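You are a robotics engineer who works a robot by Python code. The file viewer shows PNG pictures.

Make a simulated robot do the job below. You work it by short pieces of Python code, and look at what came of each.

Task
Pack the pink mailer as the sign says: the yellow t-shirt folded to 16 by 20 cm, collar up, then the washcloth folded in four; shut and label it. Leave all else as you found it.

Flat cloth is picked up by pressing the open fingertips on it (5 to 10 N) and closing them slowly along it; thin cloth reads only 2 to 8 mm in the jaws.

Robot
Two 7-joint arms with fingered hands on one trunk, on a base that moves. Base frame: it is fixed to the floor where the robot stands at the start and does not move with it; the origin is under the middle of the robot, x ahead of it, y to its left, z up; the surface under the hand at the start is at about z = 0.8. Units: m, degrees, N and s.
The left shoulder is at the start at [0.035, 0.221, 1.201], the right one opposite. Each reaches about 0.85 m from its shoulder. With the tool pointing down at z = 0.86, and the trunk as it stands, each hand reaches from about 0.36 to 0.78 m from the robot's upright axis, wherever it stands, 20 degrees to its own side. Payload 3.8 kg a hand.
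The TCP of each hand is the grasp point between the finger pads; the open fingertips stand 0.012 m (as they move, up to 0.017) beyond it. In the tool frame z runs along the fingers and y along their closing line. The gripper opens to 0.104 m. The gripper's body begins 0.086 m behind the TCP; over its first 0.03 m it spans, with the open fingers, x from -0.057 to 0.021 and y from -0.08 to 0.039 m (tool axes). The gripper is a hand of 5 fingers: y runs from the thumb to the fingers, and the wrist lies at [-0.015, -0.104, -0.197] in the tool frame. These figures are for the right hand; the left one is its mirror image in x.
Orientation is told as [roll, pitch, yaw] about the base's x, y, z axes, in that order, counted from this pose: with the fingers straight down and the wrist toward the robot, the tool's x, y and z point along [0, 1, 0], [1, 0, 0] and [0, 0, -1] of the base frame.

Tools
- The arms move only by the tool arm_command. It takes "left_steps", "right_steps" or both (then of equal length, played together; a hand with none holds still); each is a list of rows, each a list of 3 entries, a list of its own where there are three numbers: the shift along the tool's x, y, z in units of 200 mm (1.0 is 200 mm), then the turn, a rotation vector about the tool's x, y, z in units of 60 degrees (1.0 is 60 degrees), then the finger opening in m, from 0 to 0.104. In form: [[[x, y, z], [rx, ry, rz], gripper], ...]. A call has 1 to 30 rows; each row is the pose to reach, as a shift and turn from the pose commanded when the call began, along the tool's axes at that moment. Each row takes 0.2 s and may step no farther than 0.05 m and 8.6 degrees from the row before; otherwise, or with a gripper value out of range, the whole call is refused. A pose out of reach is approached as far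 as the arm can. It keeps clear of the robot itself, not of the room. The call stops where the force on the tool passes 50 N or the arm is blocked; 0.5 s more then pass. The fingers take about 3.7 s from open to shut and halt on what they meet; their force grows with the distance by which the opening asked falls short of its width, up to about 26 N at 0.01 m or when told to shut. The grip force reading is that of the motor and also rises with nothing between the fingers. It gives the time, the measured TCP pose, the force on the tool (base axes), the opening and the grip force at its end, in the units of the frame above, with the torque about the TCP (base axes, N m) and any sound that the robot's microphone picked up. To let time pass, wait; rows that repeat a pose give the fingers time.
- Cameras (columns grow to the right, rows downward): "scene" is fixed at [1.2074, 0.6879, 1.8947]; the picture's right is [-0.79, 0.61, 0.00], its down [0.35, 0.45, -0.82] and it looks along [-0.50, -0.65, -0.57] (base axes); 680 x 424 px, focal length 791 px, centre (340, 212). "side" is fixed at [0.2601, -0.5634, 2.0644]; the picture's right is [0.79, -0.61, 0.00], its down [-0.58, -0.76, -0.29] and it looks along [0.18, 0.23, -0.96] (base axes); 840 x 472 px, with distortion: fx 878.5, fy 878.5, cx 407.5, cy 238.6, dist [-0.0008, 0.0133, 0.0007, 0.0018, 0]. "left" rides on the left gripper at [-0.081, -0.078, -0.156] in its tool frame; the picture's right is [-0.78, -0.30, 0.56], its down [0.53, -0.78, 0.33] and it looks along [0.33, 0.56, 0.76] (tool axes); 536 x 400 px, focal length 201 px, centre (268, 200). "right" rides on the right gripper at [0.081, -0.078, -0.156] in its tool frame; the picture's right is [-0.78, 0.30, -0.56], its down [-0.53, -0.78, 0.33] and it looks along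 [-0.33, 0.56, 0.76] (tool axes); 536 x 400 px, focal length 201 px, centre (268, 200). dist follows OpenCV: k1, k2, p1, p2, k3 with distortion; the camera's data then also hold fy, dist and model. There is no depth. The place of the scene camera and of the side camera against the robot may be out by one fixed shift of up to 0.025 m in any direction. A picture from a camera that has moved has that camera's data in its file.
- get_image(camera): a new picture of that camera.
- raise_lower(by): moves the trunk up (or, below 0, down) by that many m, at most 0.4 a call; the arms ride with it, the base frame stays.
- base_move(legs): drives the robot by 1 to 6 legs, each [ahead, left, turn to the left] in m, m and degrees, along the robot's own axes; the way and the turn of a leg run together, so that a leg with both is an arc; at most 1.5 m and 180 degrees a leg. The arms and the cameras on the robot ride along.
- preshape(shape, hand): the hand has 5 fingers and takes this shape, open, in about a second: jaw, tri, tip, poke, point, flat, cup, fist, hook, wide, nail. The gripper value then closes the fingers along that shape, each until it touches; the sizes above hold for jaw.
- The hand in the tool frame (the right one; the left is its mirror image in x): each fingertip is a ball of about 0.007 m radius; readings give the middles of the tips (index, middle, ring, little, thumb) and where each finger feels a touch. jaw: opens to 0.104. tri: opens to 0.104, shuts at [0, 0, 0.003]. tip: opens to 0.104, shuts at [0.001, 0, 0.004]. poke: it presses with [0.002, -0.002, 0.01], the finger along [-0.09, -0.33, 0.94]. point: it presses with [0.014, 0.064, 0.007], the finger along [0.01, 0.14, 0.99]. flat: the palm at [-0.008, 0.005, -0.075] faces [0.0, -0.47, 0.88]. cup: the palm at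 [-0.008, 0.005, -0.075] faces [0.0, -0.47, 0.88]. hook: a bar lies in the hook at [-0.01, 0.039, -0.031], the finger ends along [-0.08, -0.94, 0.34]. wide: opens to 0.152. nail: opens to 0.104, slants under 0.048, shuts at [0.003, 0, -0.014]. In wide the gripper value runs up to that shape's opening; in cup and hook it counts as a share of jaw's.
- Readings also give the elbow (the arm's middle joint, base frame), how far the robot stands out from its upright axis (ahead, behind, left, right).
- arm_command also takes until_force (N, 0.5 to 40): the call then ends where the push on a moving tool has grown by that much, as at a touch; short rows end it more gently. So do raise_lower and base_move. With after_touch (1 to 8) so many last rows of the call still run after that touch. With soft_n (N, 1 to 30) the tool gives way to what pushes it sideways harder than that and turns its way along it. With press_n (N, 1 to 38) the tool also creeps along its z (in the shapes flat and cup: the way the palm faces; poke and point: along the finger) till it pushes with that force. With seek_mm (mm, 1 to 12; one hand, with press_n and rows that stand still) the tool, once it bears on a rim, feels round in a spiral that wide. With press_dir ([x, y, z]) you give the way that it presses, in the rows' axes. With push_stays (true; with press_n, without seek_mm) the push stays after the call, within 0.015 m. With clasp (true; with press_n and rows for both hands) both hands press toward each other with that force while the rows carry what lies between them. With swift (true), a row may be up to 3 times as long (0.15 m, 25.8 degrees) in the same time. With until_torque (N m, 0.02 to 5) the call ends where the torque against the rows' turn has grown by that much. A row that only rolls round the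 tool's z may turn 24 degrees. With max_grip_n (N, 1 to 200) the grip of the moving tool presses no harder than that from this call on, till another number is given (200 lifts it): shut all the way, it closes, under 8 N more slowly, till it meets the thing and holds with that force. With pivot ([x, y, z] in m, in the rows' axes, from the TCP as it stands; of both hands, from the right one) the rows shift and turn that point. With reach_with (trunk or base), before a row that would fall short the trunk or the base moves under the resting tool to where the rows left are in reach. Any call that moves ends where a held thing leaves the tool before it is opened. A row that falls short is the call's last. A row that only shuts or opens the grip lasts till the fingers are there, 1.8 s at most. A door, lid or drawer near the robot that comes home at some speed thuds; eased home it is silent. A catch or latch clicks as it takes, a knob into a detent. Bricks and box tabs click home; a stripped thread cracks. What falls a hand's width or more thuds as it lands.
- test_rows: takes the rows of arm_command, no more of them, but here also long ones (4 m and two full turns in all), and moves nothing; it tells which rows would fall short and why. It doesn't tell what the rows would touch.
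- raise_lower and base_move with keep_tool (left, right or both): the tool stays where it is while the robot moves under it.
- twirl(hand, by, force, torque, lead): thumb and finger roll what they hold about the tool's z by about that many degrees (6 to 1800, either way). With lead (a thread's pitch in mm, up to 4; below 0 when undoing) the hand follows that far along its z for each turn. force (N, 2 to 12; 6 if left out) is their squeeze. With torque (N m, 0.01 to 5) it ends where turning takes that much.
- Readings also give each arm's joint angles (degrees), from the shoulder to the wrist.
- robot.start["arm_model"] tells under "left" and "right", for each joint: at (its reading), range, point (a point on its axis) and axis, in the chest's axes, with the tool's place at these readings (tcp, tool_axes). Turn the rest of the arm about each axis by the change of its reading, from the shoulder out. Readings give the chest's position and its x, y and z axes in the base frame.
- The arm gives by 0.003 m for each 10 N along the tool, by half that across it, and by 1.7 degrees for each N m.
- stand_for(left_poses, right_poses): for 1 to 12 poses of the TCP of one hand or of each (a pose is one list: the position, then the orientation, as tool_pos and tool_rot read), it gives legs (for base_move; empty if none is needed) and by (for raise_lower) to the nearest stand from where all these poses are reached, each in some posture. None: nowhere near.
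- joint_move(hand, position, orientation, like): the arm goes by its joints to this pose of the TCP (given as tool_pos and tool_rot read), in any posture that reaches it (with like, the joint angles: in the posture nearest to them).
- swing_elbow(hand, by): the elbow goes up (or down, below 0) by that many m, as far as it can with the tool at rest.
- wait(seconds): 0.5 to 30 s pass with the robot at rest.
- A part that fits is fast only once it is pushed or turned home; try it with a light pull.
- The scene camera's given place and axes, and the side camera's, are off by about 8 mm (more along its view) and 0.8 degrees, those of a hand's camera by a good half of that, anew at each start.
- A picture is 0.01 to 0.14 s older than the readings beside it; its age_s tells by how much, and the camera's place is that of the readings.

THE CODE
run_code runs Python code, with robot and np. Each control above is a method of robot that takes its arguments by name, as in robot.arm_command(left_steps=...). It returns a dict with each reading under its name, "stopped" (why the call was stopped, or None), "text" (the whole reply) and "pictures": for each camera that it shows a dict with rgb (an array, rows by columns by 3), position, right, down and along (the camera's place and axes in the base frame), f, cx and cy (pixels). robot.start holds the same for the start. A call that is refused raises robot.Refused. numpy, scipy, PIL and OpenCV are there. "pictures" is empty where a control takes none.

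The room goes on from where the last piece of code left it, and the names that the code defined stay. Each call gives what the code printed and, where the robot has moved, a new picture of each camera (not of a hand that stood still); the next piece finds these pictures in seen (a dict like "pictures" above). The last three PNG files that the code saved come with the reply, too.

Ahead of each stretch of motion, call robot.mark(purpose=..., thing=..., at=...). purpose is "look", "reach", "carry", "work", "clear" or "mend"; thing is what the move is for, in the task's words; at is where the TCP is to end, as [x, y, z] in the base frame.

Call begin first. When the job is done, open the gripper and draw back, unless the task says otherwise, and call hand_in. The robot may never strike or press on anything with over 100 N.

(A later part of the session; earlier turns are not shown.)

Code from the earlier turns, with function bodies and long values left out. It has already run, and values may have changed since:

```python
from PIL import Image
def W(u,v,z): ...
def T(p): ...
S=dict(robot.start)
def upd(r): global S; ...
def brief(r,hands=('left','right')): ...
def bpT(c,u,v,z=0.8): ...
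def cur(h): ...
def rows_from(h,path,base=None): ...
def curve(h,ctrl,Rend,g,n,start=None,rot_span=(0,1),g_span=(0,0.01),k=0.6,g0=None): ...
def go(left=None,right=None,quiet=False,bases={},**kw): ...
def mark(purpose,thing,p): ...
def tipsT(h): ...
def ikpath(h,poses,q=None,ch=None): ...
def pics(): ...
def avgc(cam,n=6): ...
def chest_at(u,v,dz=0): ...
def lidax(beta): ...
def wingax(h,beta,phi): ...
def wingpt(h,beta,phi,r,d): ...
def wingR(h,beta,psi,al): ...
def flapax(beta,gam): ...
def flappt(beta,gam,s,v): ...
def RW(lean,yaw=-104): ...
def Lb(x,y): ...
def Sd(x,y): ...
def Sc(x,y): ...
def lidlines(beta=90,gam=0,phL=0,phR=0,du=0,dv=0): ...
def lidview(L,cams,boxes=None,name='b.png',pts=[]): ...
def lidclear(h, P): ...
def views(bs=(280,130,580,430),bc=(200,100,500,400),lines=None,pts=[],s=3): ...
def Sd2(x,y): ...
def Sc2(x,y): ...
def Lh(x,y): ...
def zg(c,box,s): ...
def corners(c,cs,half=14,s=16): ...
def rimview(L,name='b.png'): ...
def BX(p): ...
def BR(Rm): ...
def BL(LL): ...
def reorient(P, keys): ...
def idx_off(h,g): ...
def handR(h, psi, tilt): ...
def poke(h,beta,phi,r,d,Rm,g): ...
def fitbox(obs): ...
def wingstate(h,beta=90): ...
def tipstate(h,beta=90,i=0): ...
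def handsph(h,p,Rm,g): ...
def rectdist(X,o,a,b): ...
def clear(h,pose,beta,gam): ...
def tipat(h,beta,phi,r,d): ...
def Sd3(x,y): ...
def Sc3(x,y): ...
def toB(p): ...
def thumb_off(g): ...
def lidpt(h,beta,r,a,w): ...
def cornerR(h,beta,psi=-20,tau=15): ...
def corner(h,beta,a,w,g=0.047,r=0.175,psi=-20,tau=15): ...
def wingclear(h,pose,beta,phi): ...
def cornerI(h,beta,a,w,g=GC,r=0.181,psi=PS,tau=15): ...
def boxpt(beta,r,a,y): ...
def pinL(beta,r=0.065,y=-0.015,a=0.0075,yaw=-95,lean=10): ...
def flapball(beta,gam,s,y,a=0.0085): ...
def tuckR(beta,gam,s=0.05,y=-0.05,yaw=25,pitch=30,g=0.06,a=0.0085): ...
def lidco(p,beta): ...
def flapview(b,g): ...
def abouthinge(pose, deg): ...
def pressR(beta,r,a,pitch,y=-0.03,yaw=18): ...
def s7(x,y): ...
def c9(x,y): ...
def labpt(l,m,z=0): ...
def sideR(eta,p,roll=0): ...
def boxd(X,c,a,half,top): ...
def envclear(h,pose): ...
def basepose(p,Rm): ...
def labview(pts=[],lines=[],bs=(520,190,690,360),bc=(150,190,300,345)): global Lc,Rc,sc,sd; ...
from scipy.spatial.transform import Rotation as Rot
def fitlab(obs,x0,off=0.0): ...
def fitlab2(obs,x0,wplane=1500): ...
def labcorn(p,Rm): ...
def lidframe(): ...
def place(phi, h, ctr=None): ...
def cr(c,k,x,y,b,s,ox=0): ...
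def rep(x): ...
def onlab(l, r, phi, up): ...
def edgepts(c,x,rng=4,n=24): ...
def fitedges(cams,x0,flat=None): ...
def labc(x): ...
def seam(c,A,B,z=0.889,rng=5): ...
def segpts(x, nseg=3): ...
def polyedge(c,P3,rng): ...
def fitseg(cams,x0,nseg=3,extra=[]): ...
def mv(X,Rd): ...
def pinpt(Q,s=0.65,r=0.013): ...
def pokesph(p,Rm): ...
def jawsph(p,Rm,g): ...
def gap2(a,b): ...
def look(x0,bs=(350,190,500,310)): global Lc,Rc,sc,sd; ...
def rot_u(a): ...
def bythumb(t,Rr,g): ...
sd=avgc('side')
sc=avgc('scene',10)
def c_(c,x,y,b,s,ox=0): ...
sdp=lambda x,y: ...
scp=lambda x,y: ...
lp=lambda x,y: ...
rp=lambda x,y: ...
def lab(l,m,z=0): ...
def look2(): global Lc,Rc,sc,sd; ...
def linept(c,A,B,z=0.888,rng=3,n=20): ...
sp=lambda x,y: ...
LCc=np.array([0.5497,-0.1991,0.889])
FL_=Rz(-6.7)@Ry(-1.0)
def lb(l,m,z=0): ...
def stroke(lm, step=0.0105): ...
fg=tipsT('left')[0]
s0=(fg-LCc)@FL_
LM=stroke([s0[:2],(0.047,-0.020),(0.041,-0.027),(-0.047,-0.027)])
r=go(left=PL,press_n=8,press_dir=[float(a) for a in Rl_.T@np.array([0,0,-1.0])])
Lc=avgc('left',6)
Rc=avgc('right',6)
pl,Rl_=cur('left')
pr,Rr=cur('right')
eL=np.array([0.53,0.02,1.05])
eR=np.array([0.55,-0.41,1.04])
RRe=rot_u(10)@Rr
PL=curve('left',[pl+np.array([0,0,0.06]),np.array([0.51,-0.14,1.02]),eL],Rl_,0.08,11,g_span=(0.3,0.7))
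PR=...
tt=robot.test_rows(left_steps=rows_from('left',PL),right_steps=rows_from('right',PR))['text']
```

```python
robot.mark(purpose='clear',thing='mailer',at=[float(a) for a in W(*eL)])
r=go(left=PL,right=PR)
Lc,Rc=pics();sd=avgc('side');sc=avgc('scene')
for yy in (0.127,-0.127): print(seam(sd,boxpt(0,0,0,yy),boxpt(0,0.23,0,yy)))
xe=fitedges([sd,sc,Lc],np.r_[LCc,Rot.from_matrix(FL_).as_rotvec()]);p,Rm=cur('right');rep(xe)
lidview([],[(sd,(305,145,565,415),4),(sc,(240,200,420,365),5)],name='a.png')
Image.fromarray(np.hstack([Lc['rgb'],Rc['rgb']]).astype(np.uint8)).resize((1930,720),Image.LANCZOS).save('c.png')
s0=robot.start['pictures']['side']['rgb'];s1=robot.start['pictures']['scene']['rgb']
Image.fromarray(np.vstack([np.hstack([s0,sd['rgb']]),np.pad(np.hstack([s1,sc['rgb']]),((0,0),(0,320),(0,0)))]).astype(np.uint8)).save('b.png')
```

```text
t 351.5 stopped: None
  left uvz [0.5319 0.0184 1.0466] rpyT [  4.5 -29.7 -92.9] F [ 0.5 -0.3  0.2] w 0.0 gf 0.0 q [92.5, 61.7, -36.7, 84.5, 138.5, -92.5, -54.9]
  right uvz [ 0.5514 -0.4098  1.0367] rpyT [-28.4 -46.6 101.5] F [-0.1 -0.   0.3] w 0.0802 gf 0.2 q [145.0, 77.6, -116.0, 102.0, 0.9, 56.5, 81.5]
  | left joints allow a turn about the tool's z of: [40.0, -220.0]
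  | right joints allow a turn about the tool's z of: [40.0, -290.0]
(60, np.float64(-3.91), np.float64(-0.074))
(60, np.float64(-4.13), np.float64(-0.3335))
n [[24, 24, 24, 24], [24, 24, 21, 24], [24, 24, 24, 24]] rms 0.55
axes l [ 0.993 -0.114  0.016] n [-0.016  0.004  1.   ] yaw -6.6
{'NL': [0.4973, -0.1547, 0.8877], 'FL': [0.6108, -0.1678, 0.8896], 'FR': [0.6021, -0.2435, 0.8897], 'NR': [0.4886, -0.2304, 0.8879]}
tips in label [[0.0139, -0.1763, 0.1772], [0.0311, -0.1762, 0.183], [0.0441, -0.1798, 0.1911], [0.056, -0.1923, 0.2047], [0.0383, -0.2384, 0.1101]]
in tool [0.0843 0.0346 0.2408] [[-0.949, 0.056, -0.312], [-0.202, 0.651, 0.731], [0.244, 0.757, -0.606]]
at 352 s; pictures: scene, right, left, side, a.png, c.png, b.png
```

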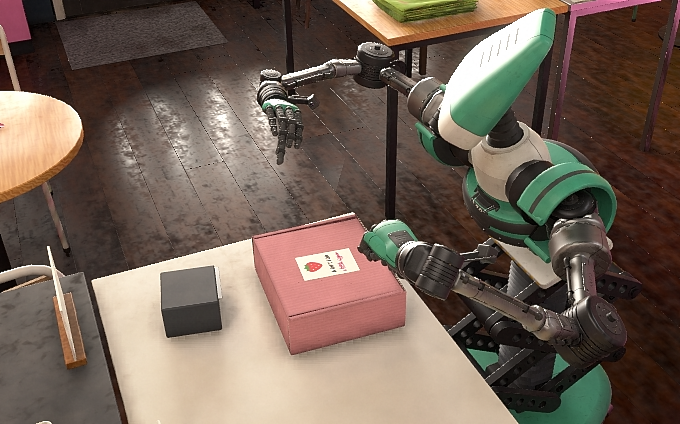

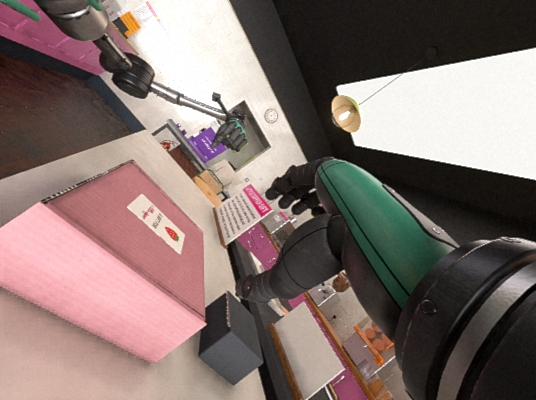

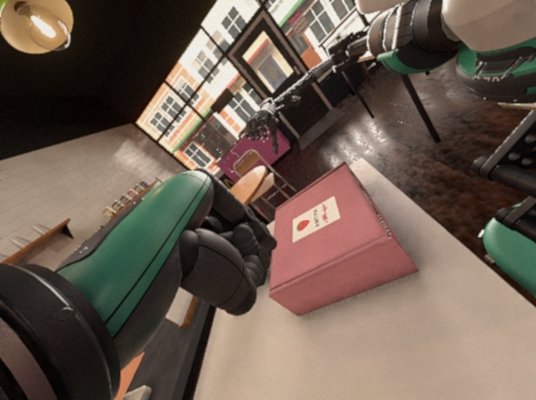

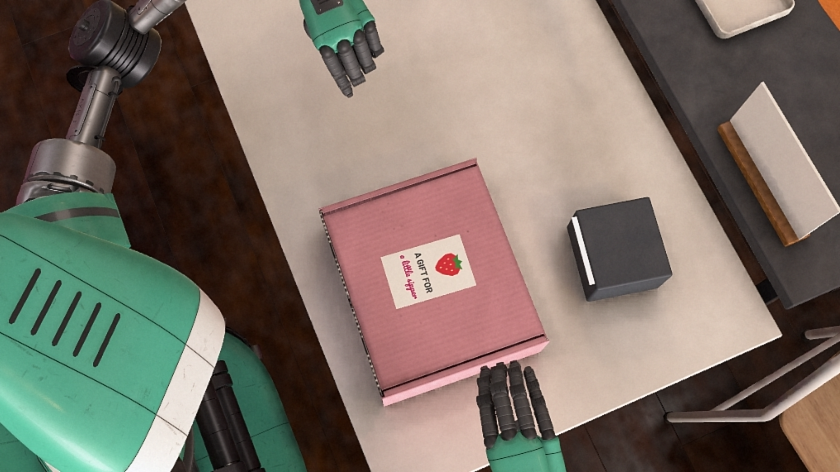

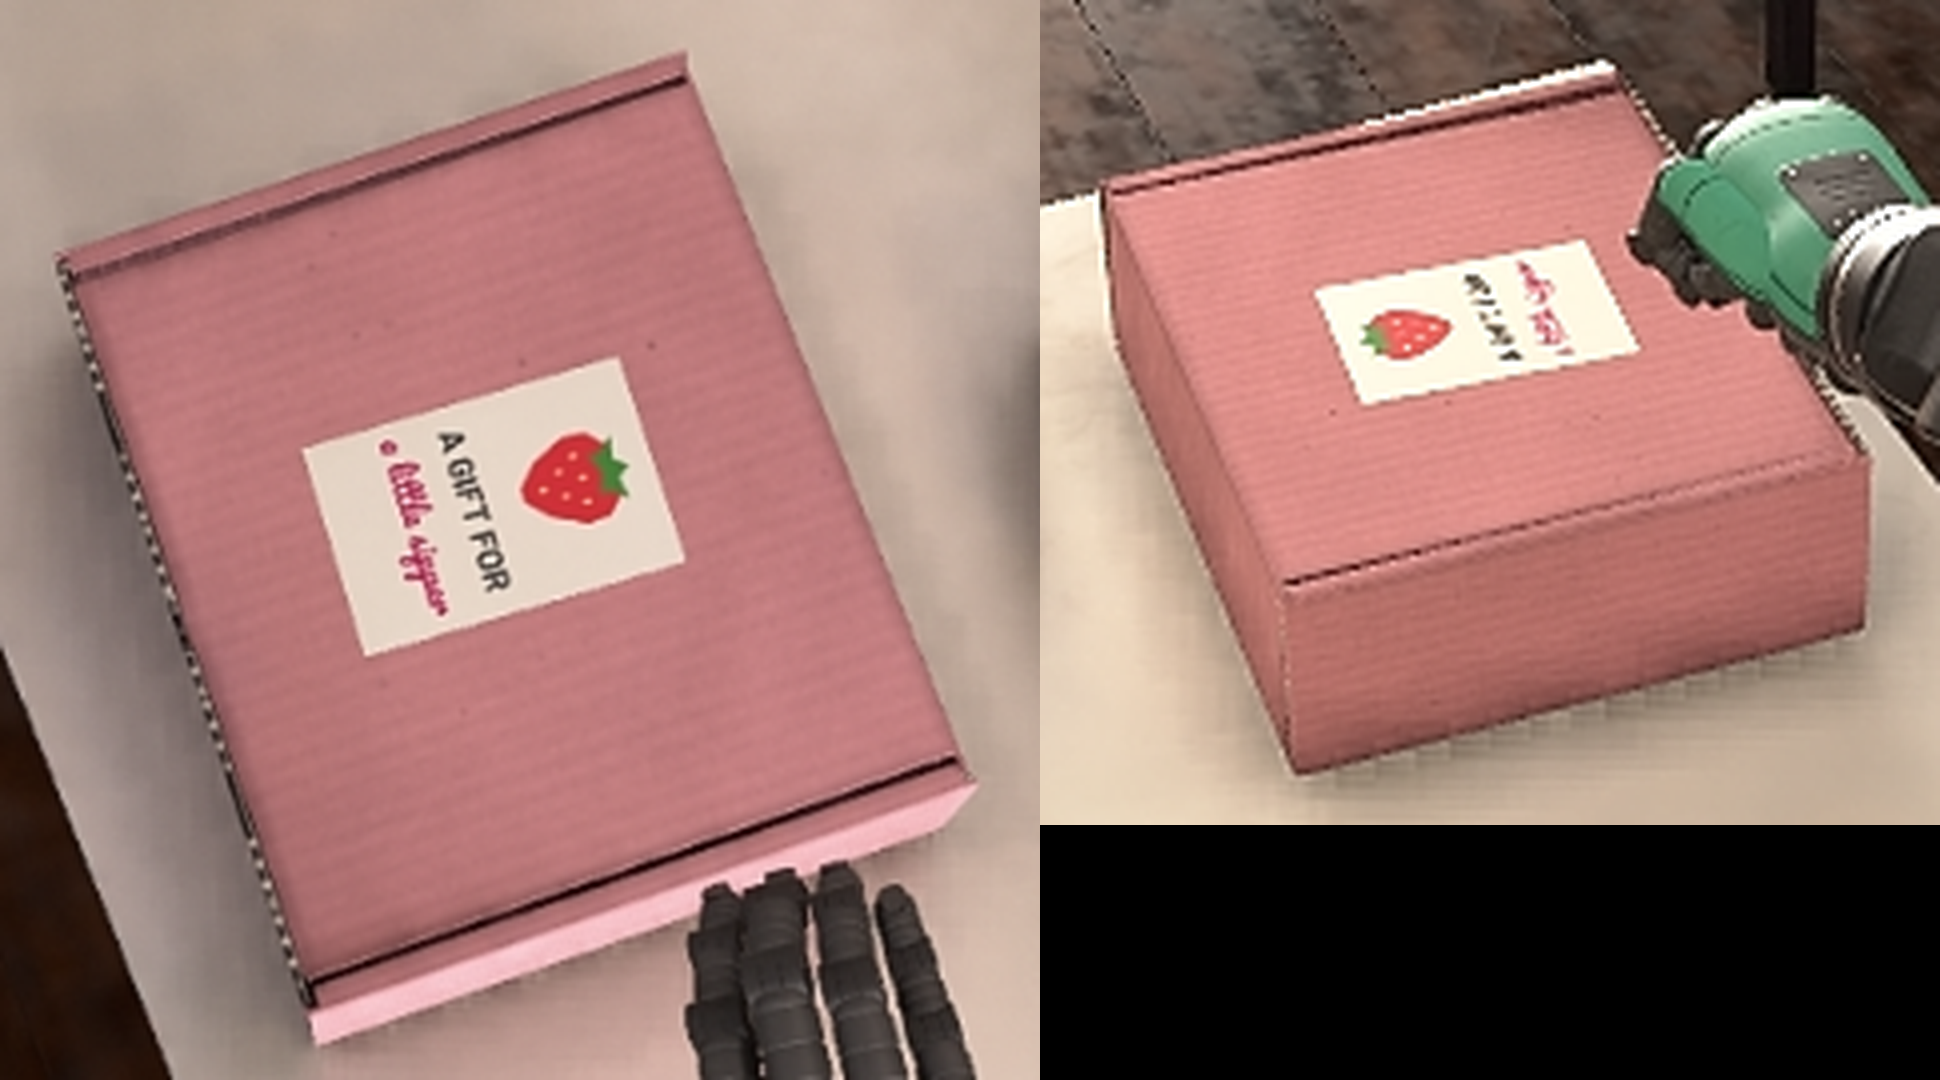

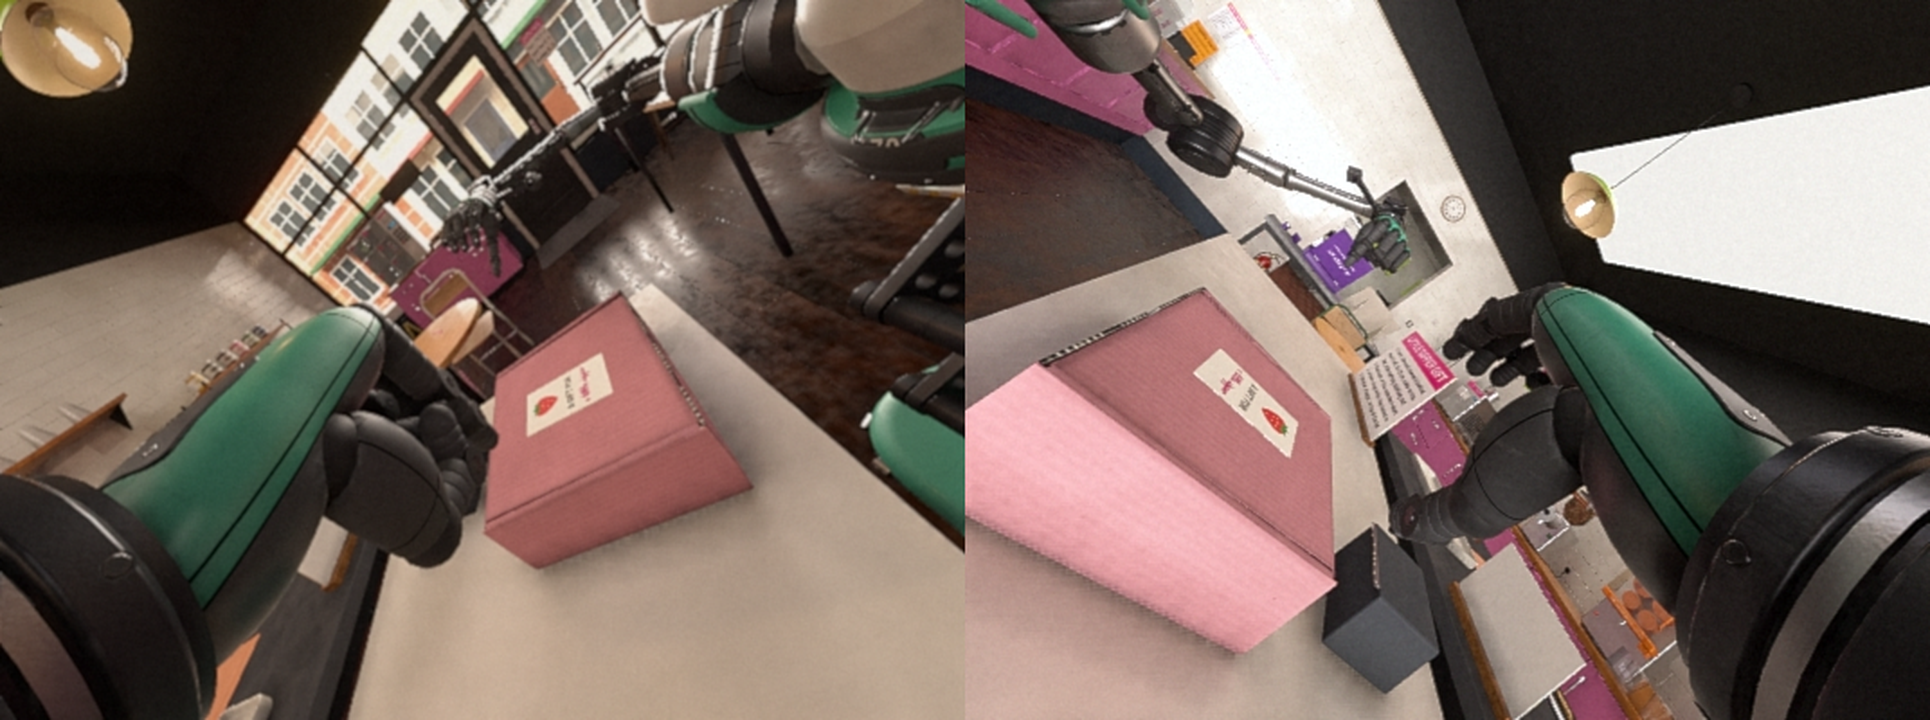

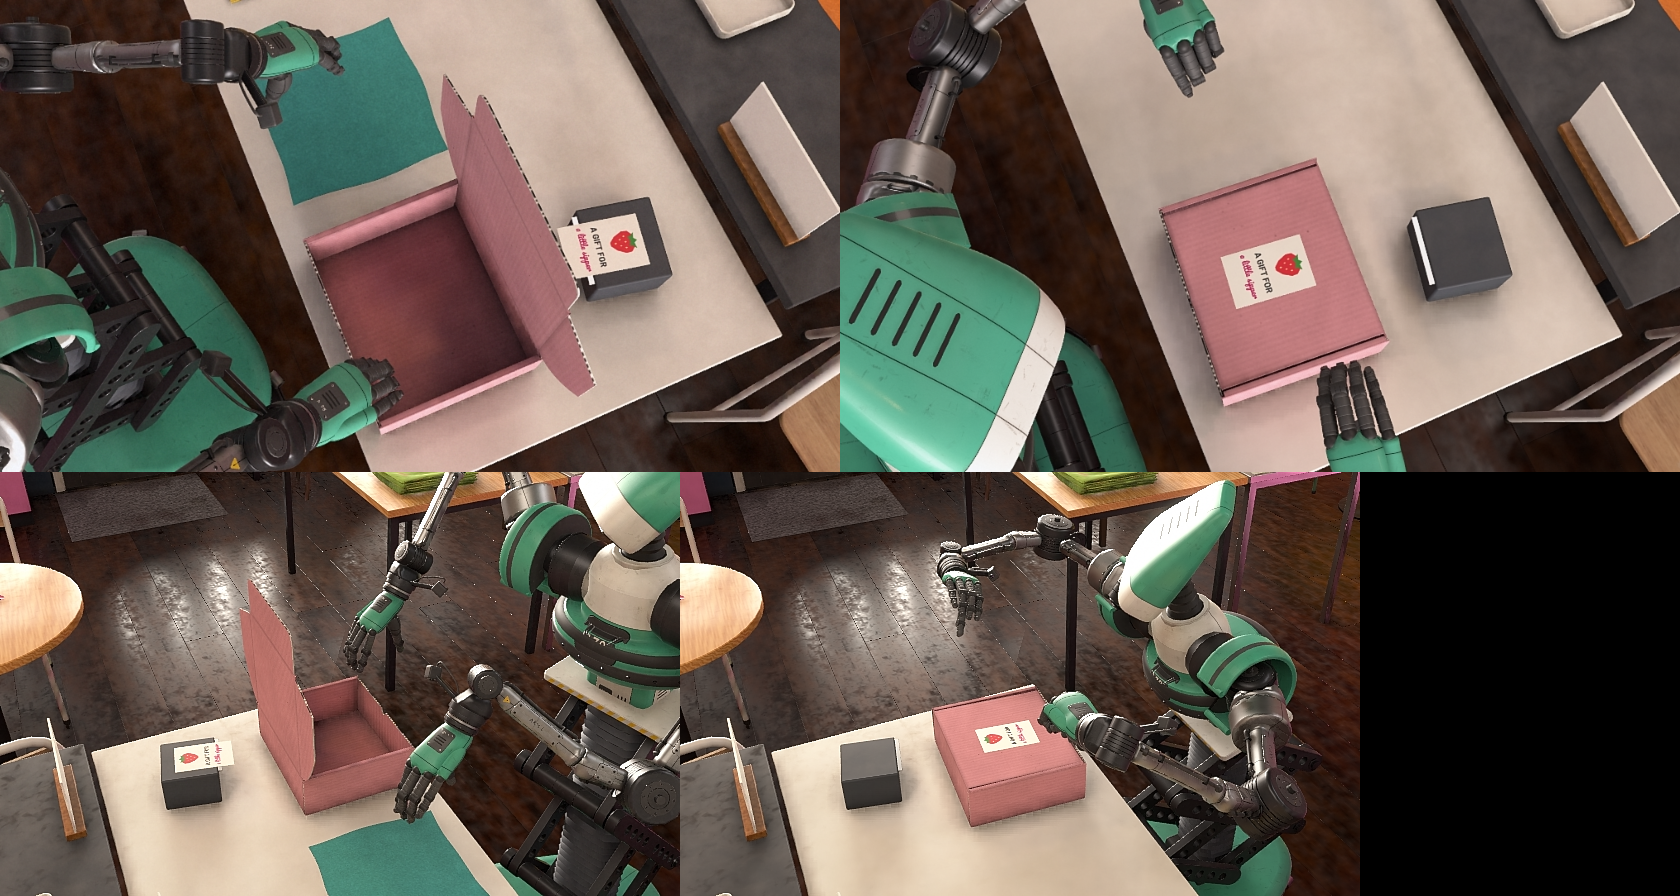

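```python
mark('clear','mailer',cur('left')[0])
r=upd(robot.preshape(shape='jaw',hand='left'));brief(r)
print(S['left_gripper_width'],S['right_gripper_width'],tipsT('left')[:,2].min(),tipsT('right')[:,2].min())
```

```text
t 352.4 stopped: None
  left uvz [0.5321 0.0185 1.0464] rpyT [  4.4 -29.9 -92.8] F [ 0.1 -0.2  0.1] w 0.098 gf 0.1 q [92.4, 61.7, -36.7, 84.4, 138.7, -92.5, -55.0]
  right uvz [ 0.5514 -0.4098  1.0367] rpyT [-28.4 -46.6 101.4] F [-0.3  0.2  0.4] w 0.0802 gf 0.1 q [145.0, 77.6, -116.0, 102.0, 0.9, 56.5, 81.5]
0.098 0.0802 1.0163970029101623 1.0000585054464801
at 352 s; pictures: scene, left, side
```

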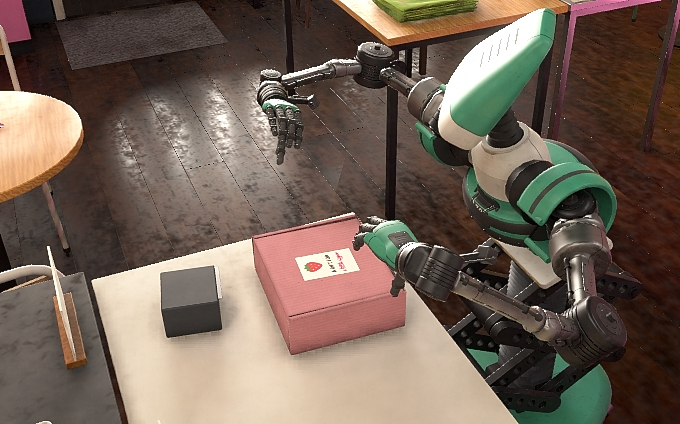

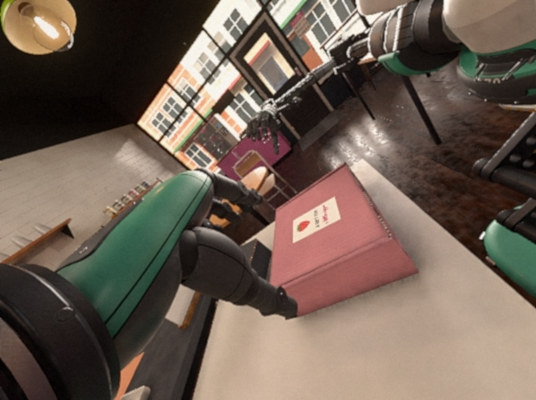

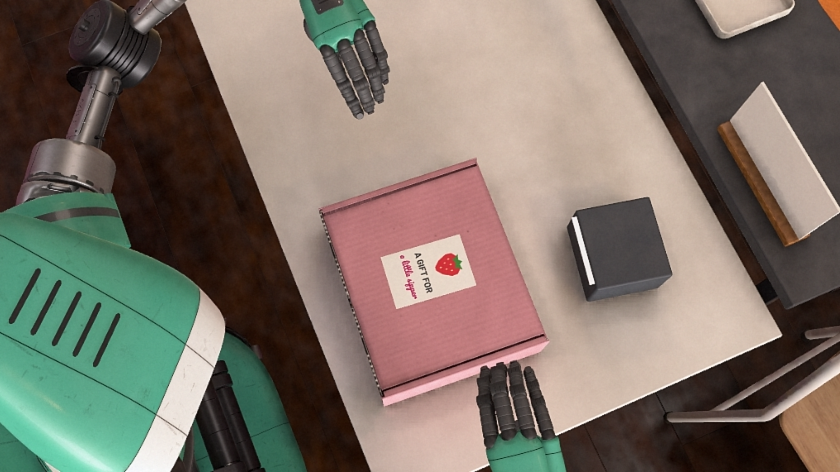

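Request:
hand_in()

```text
Handed in.
```

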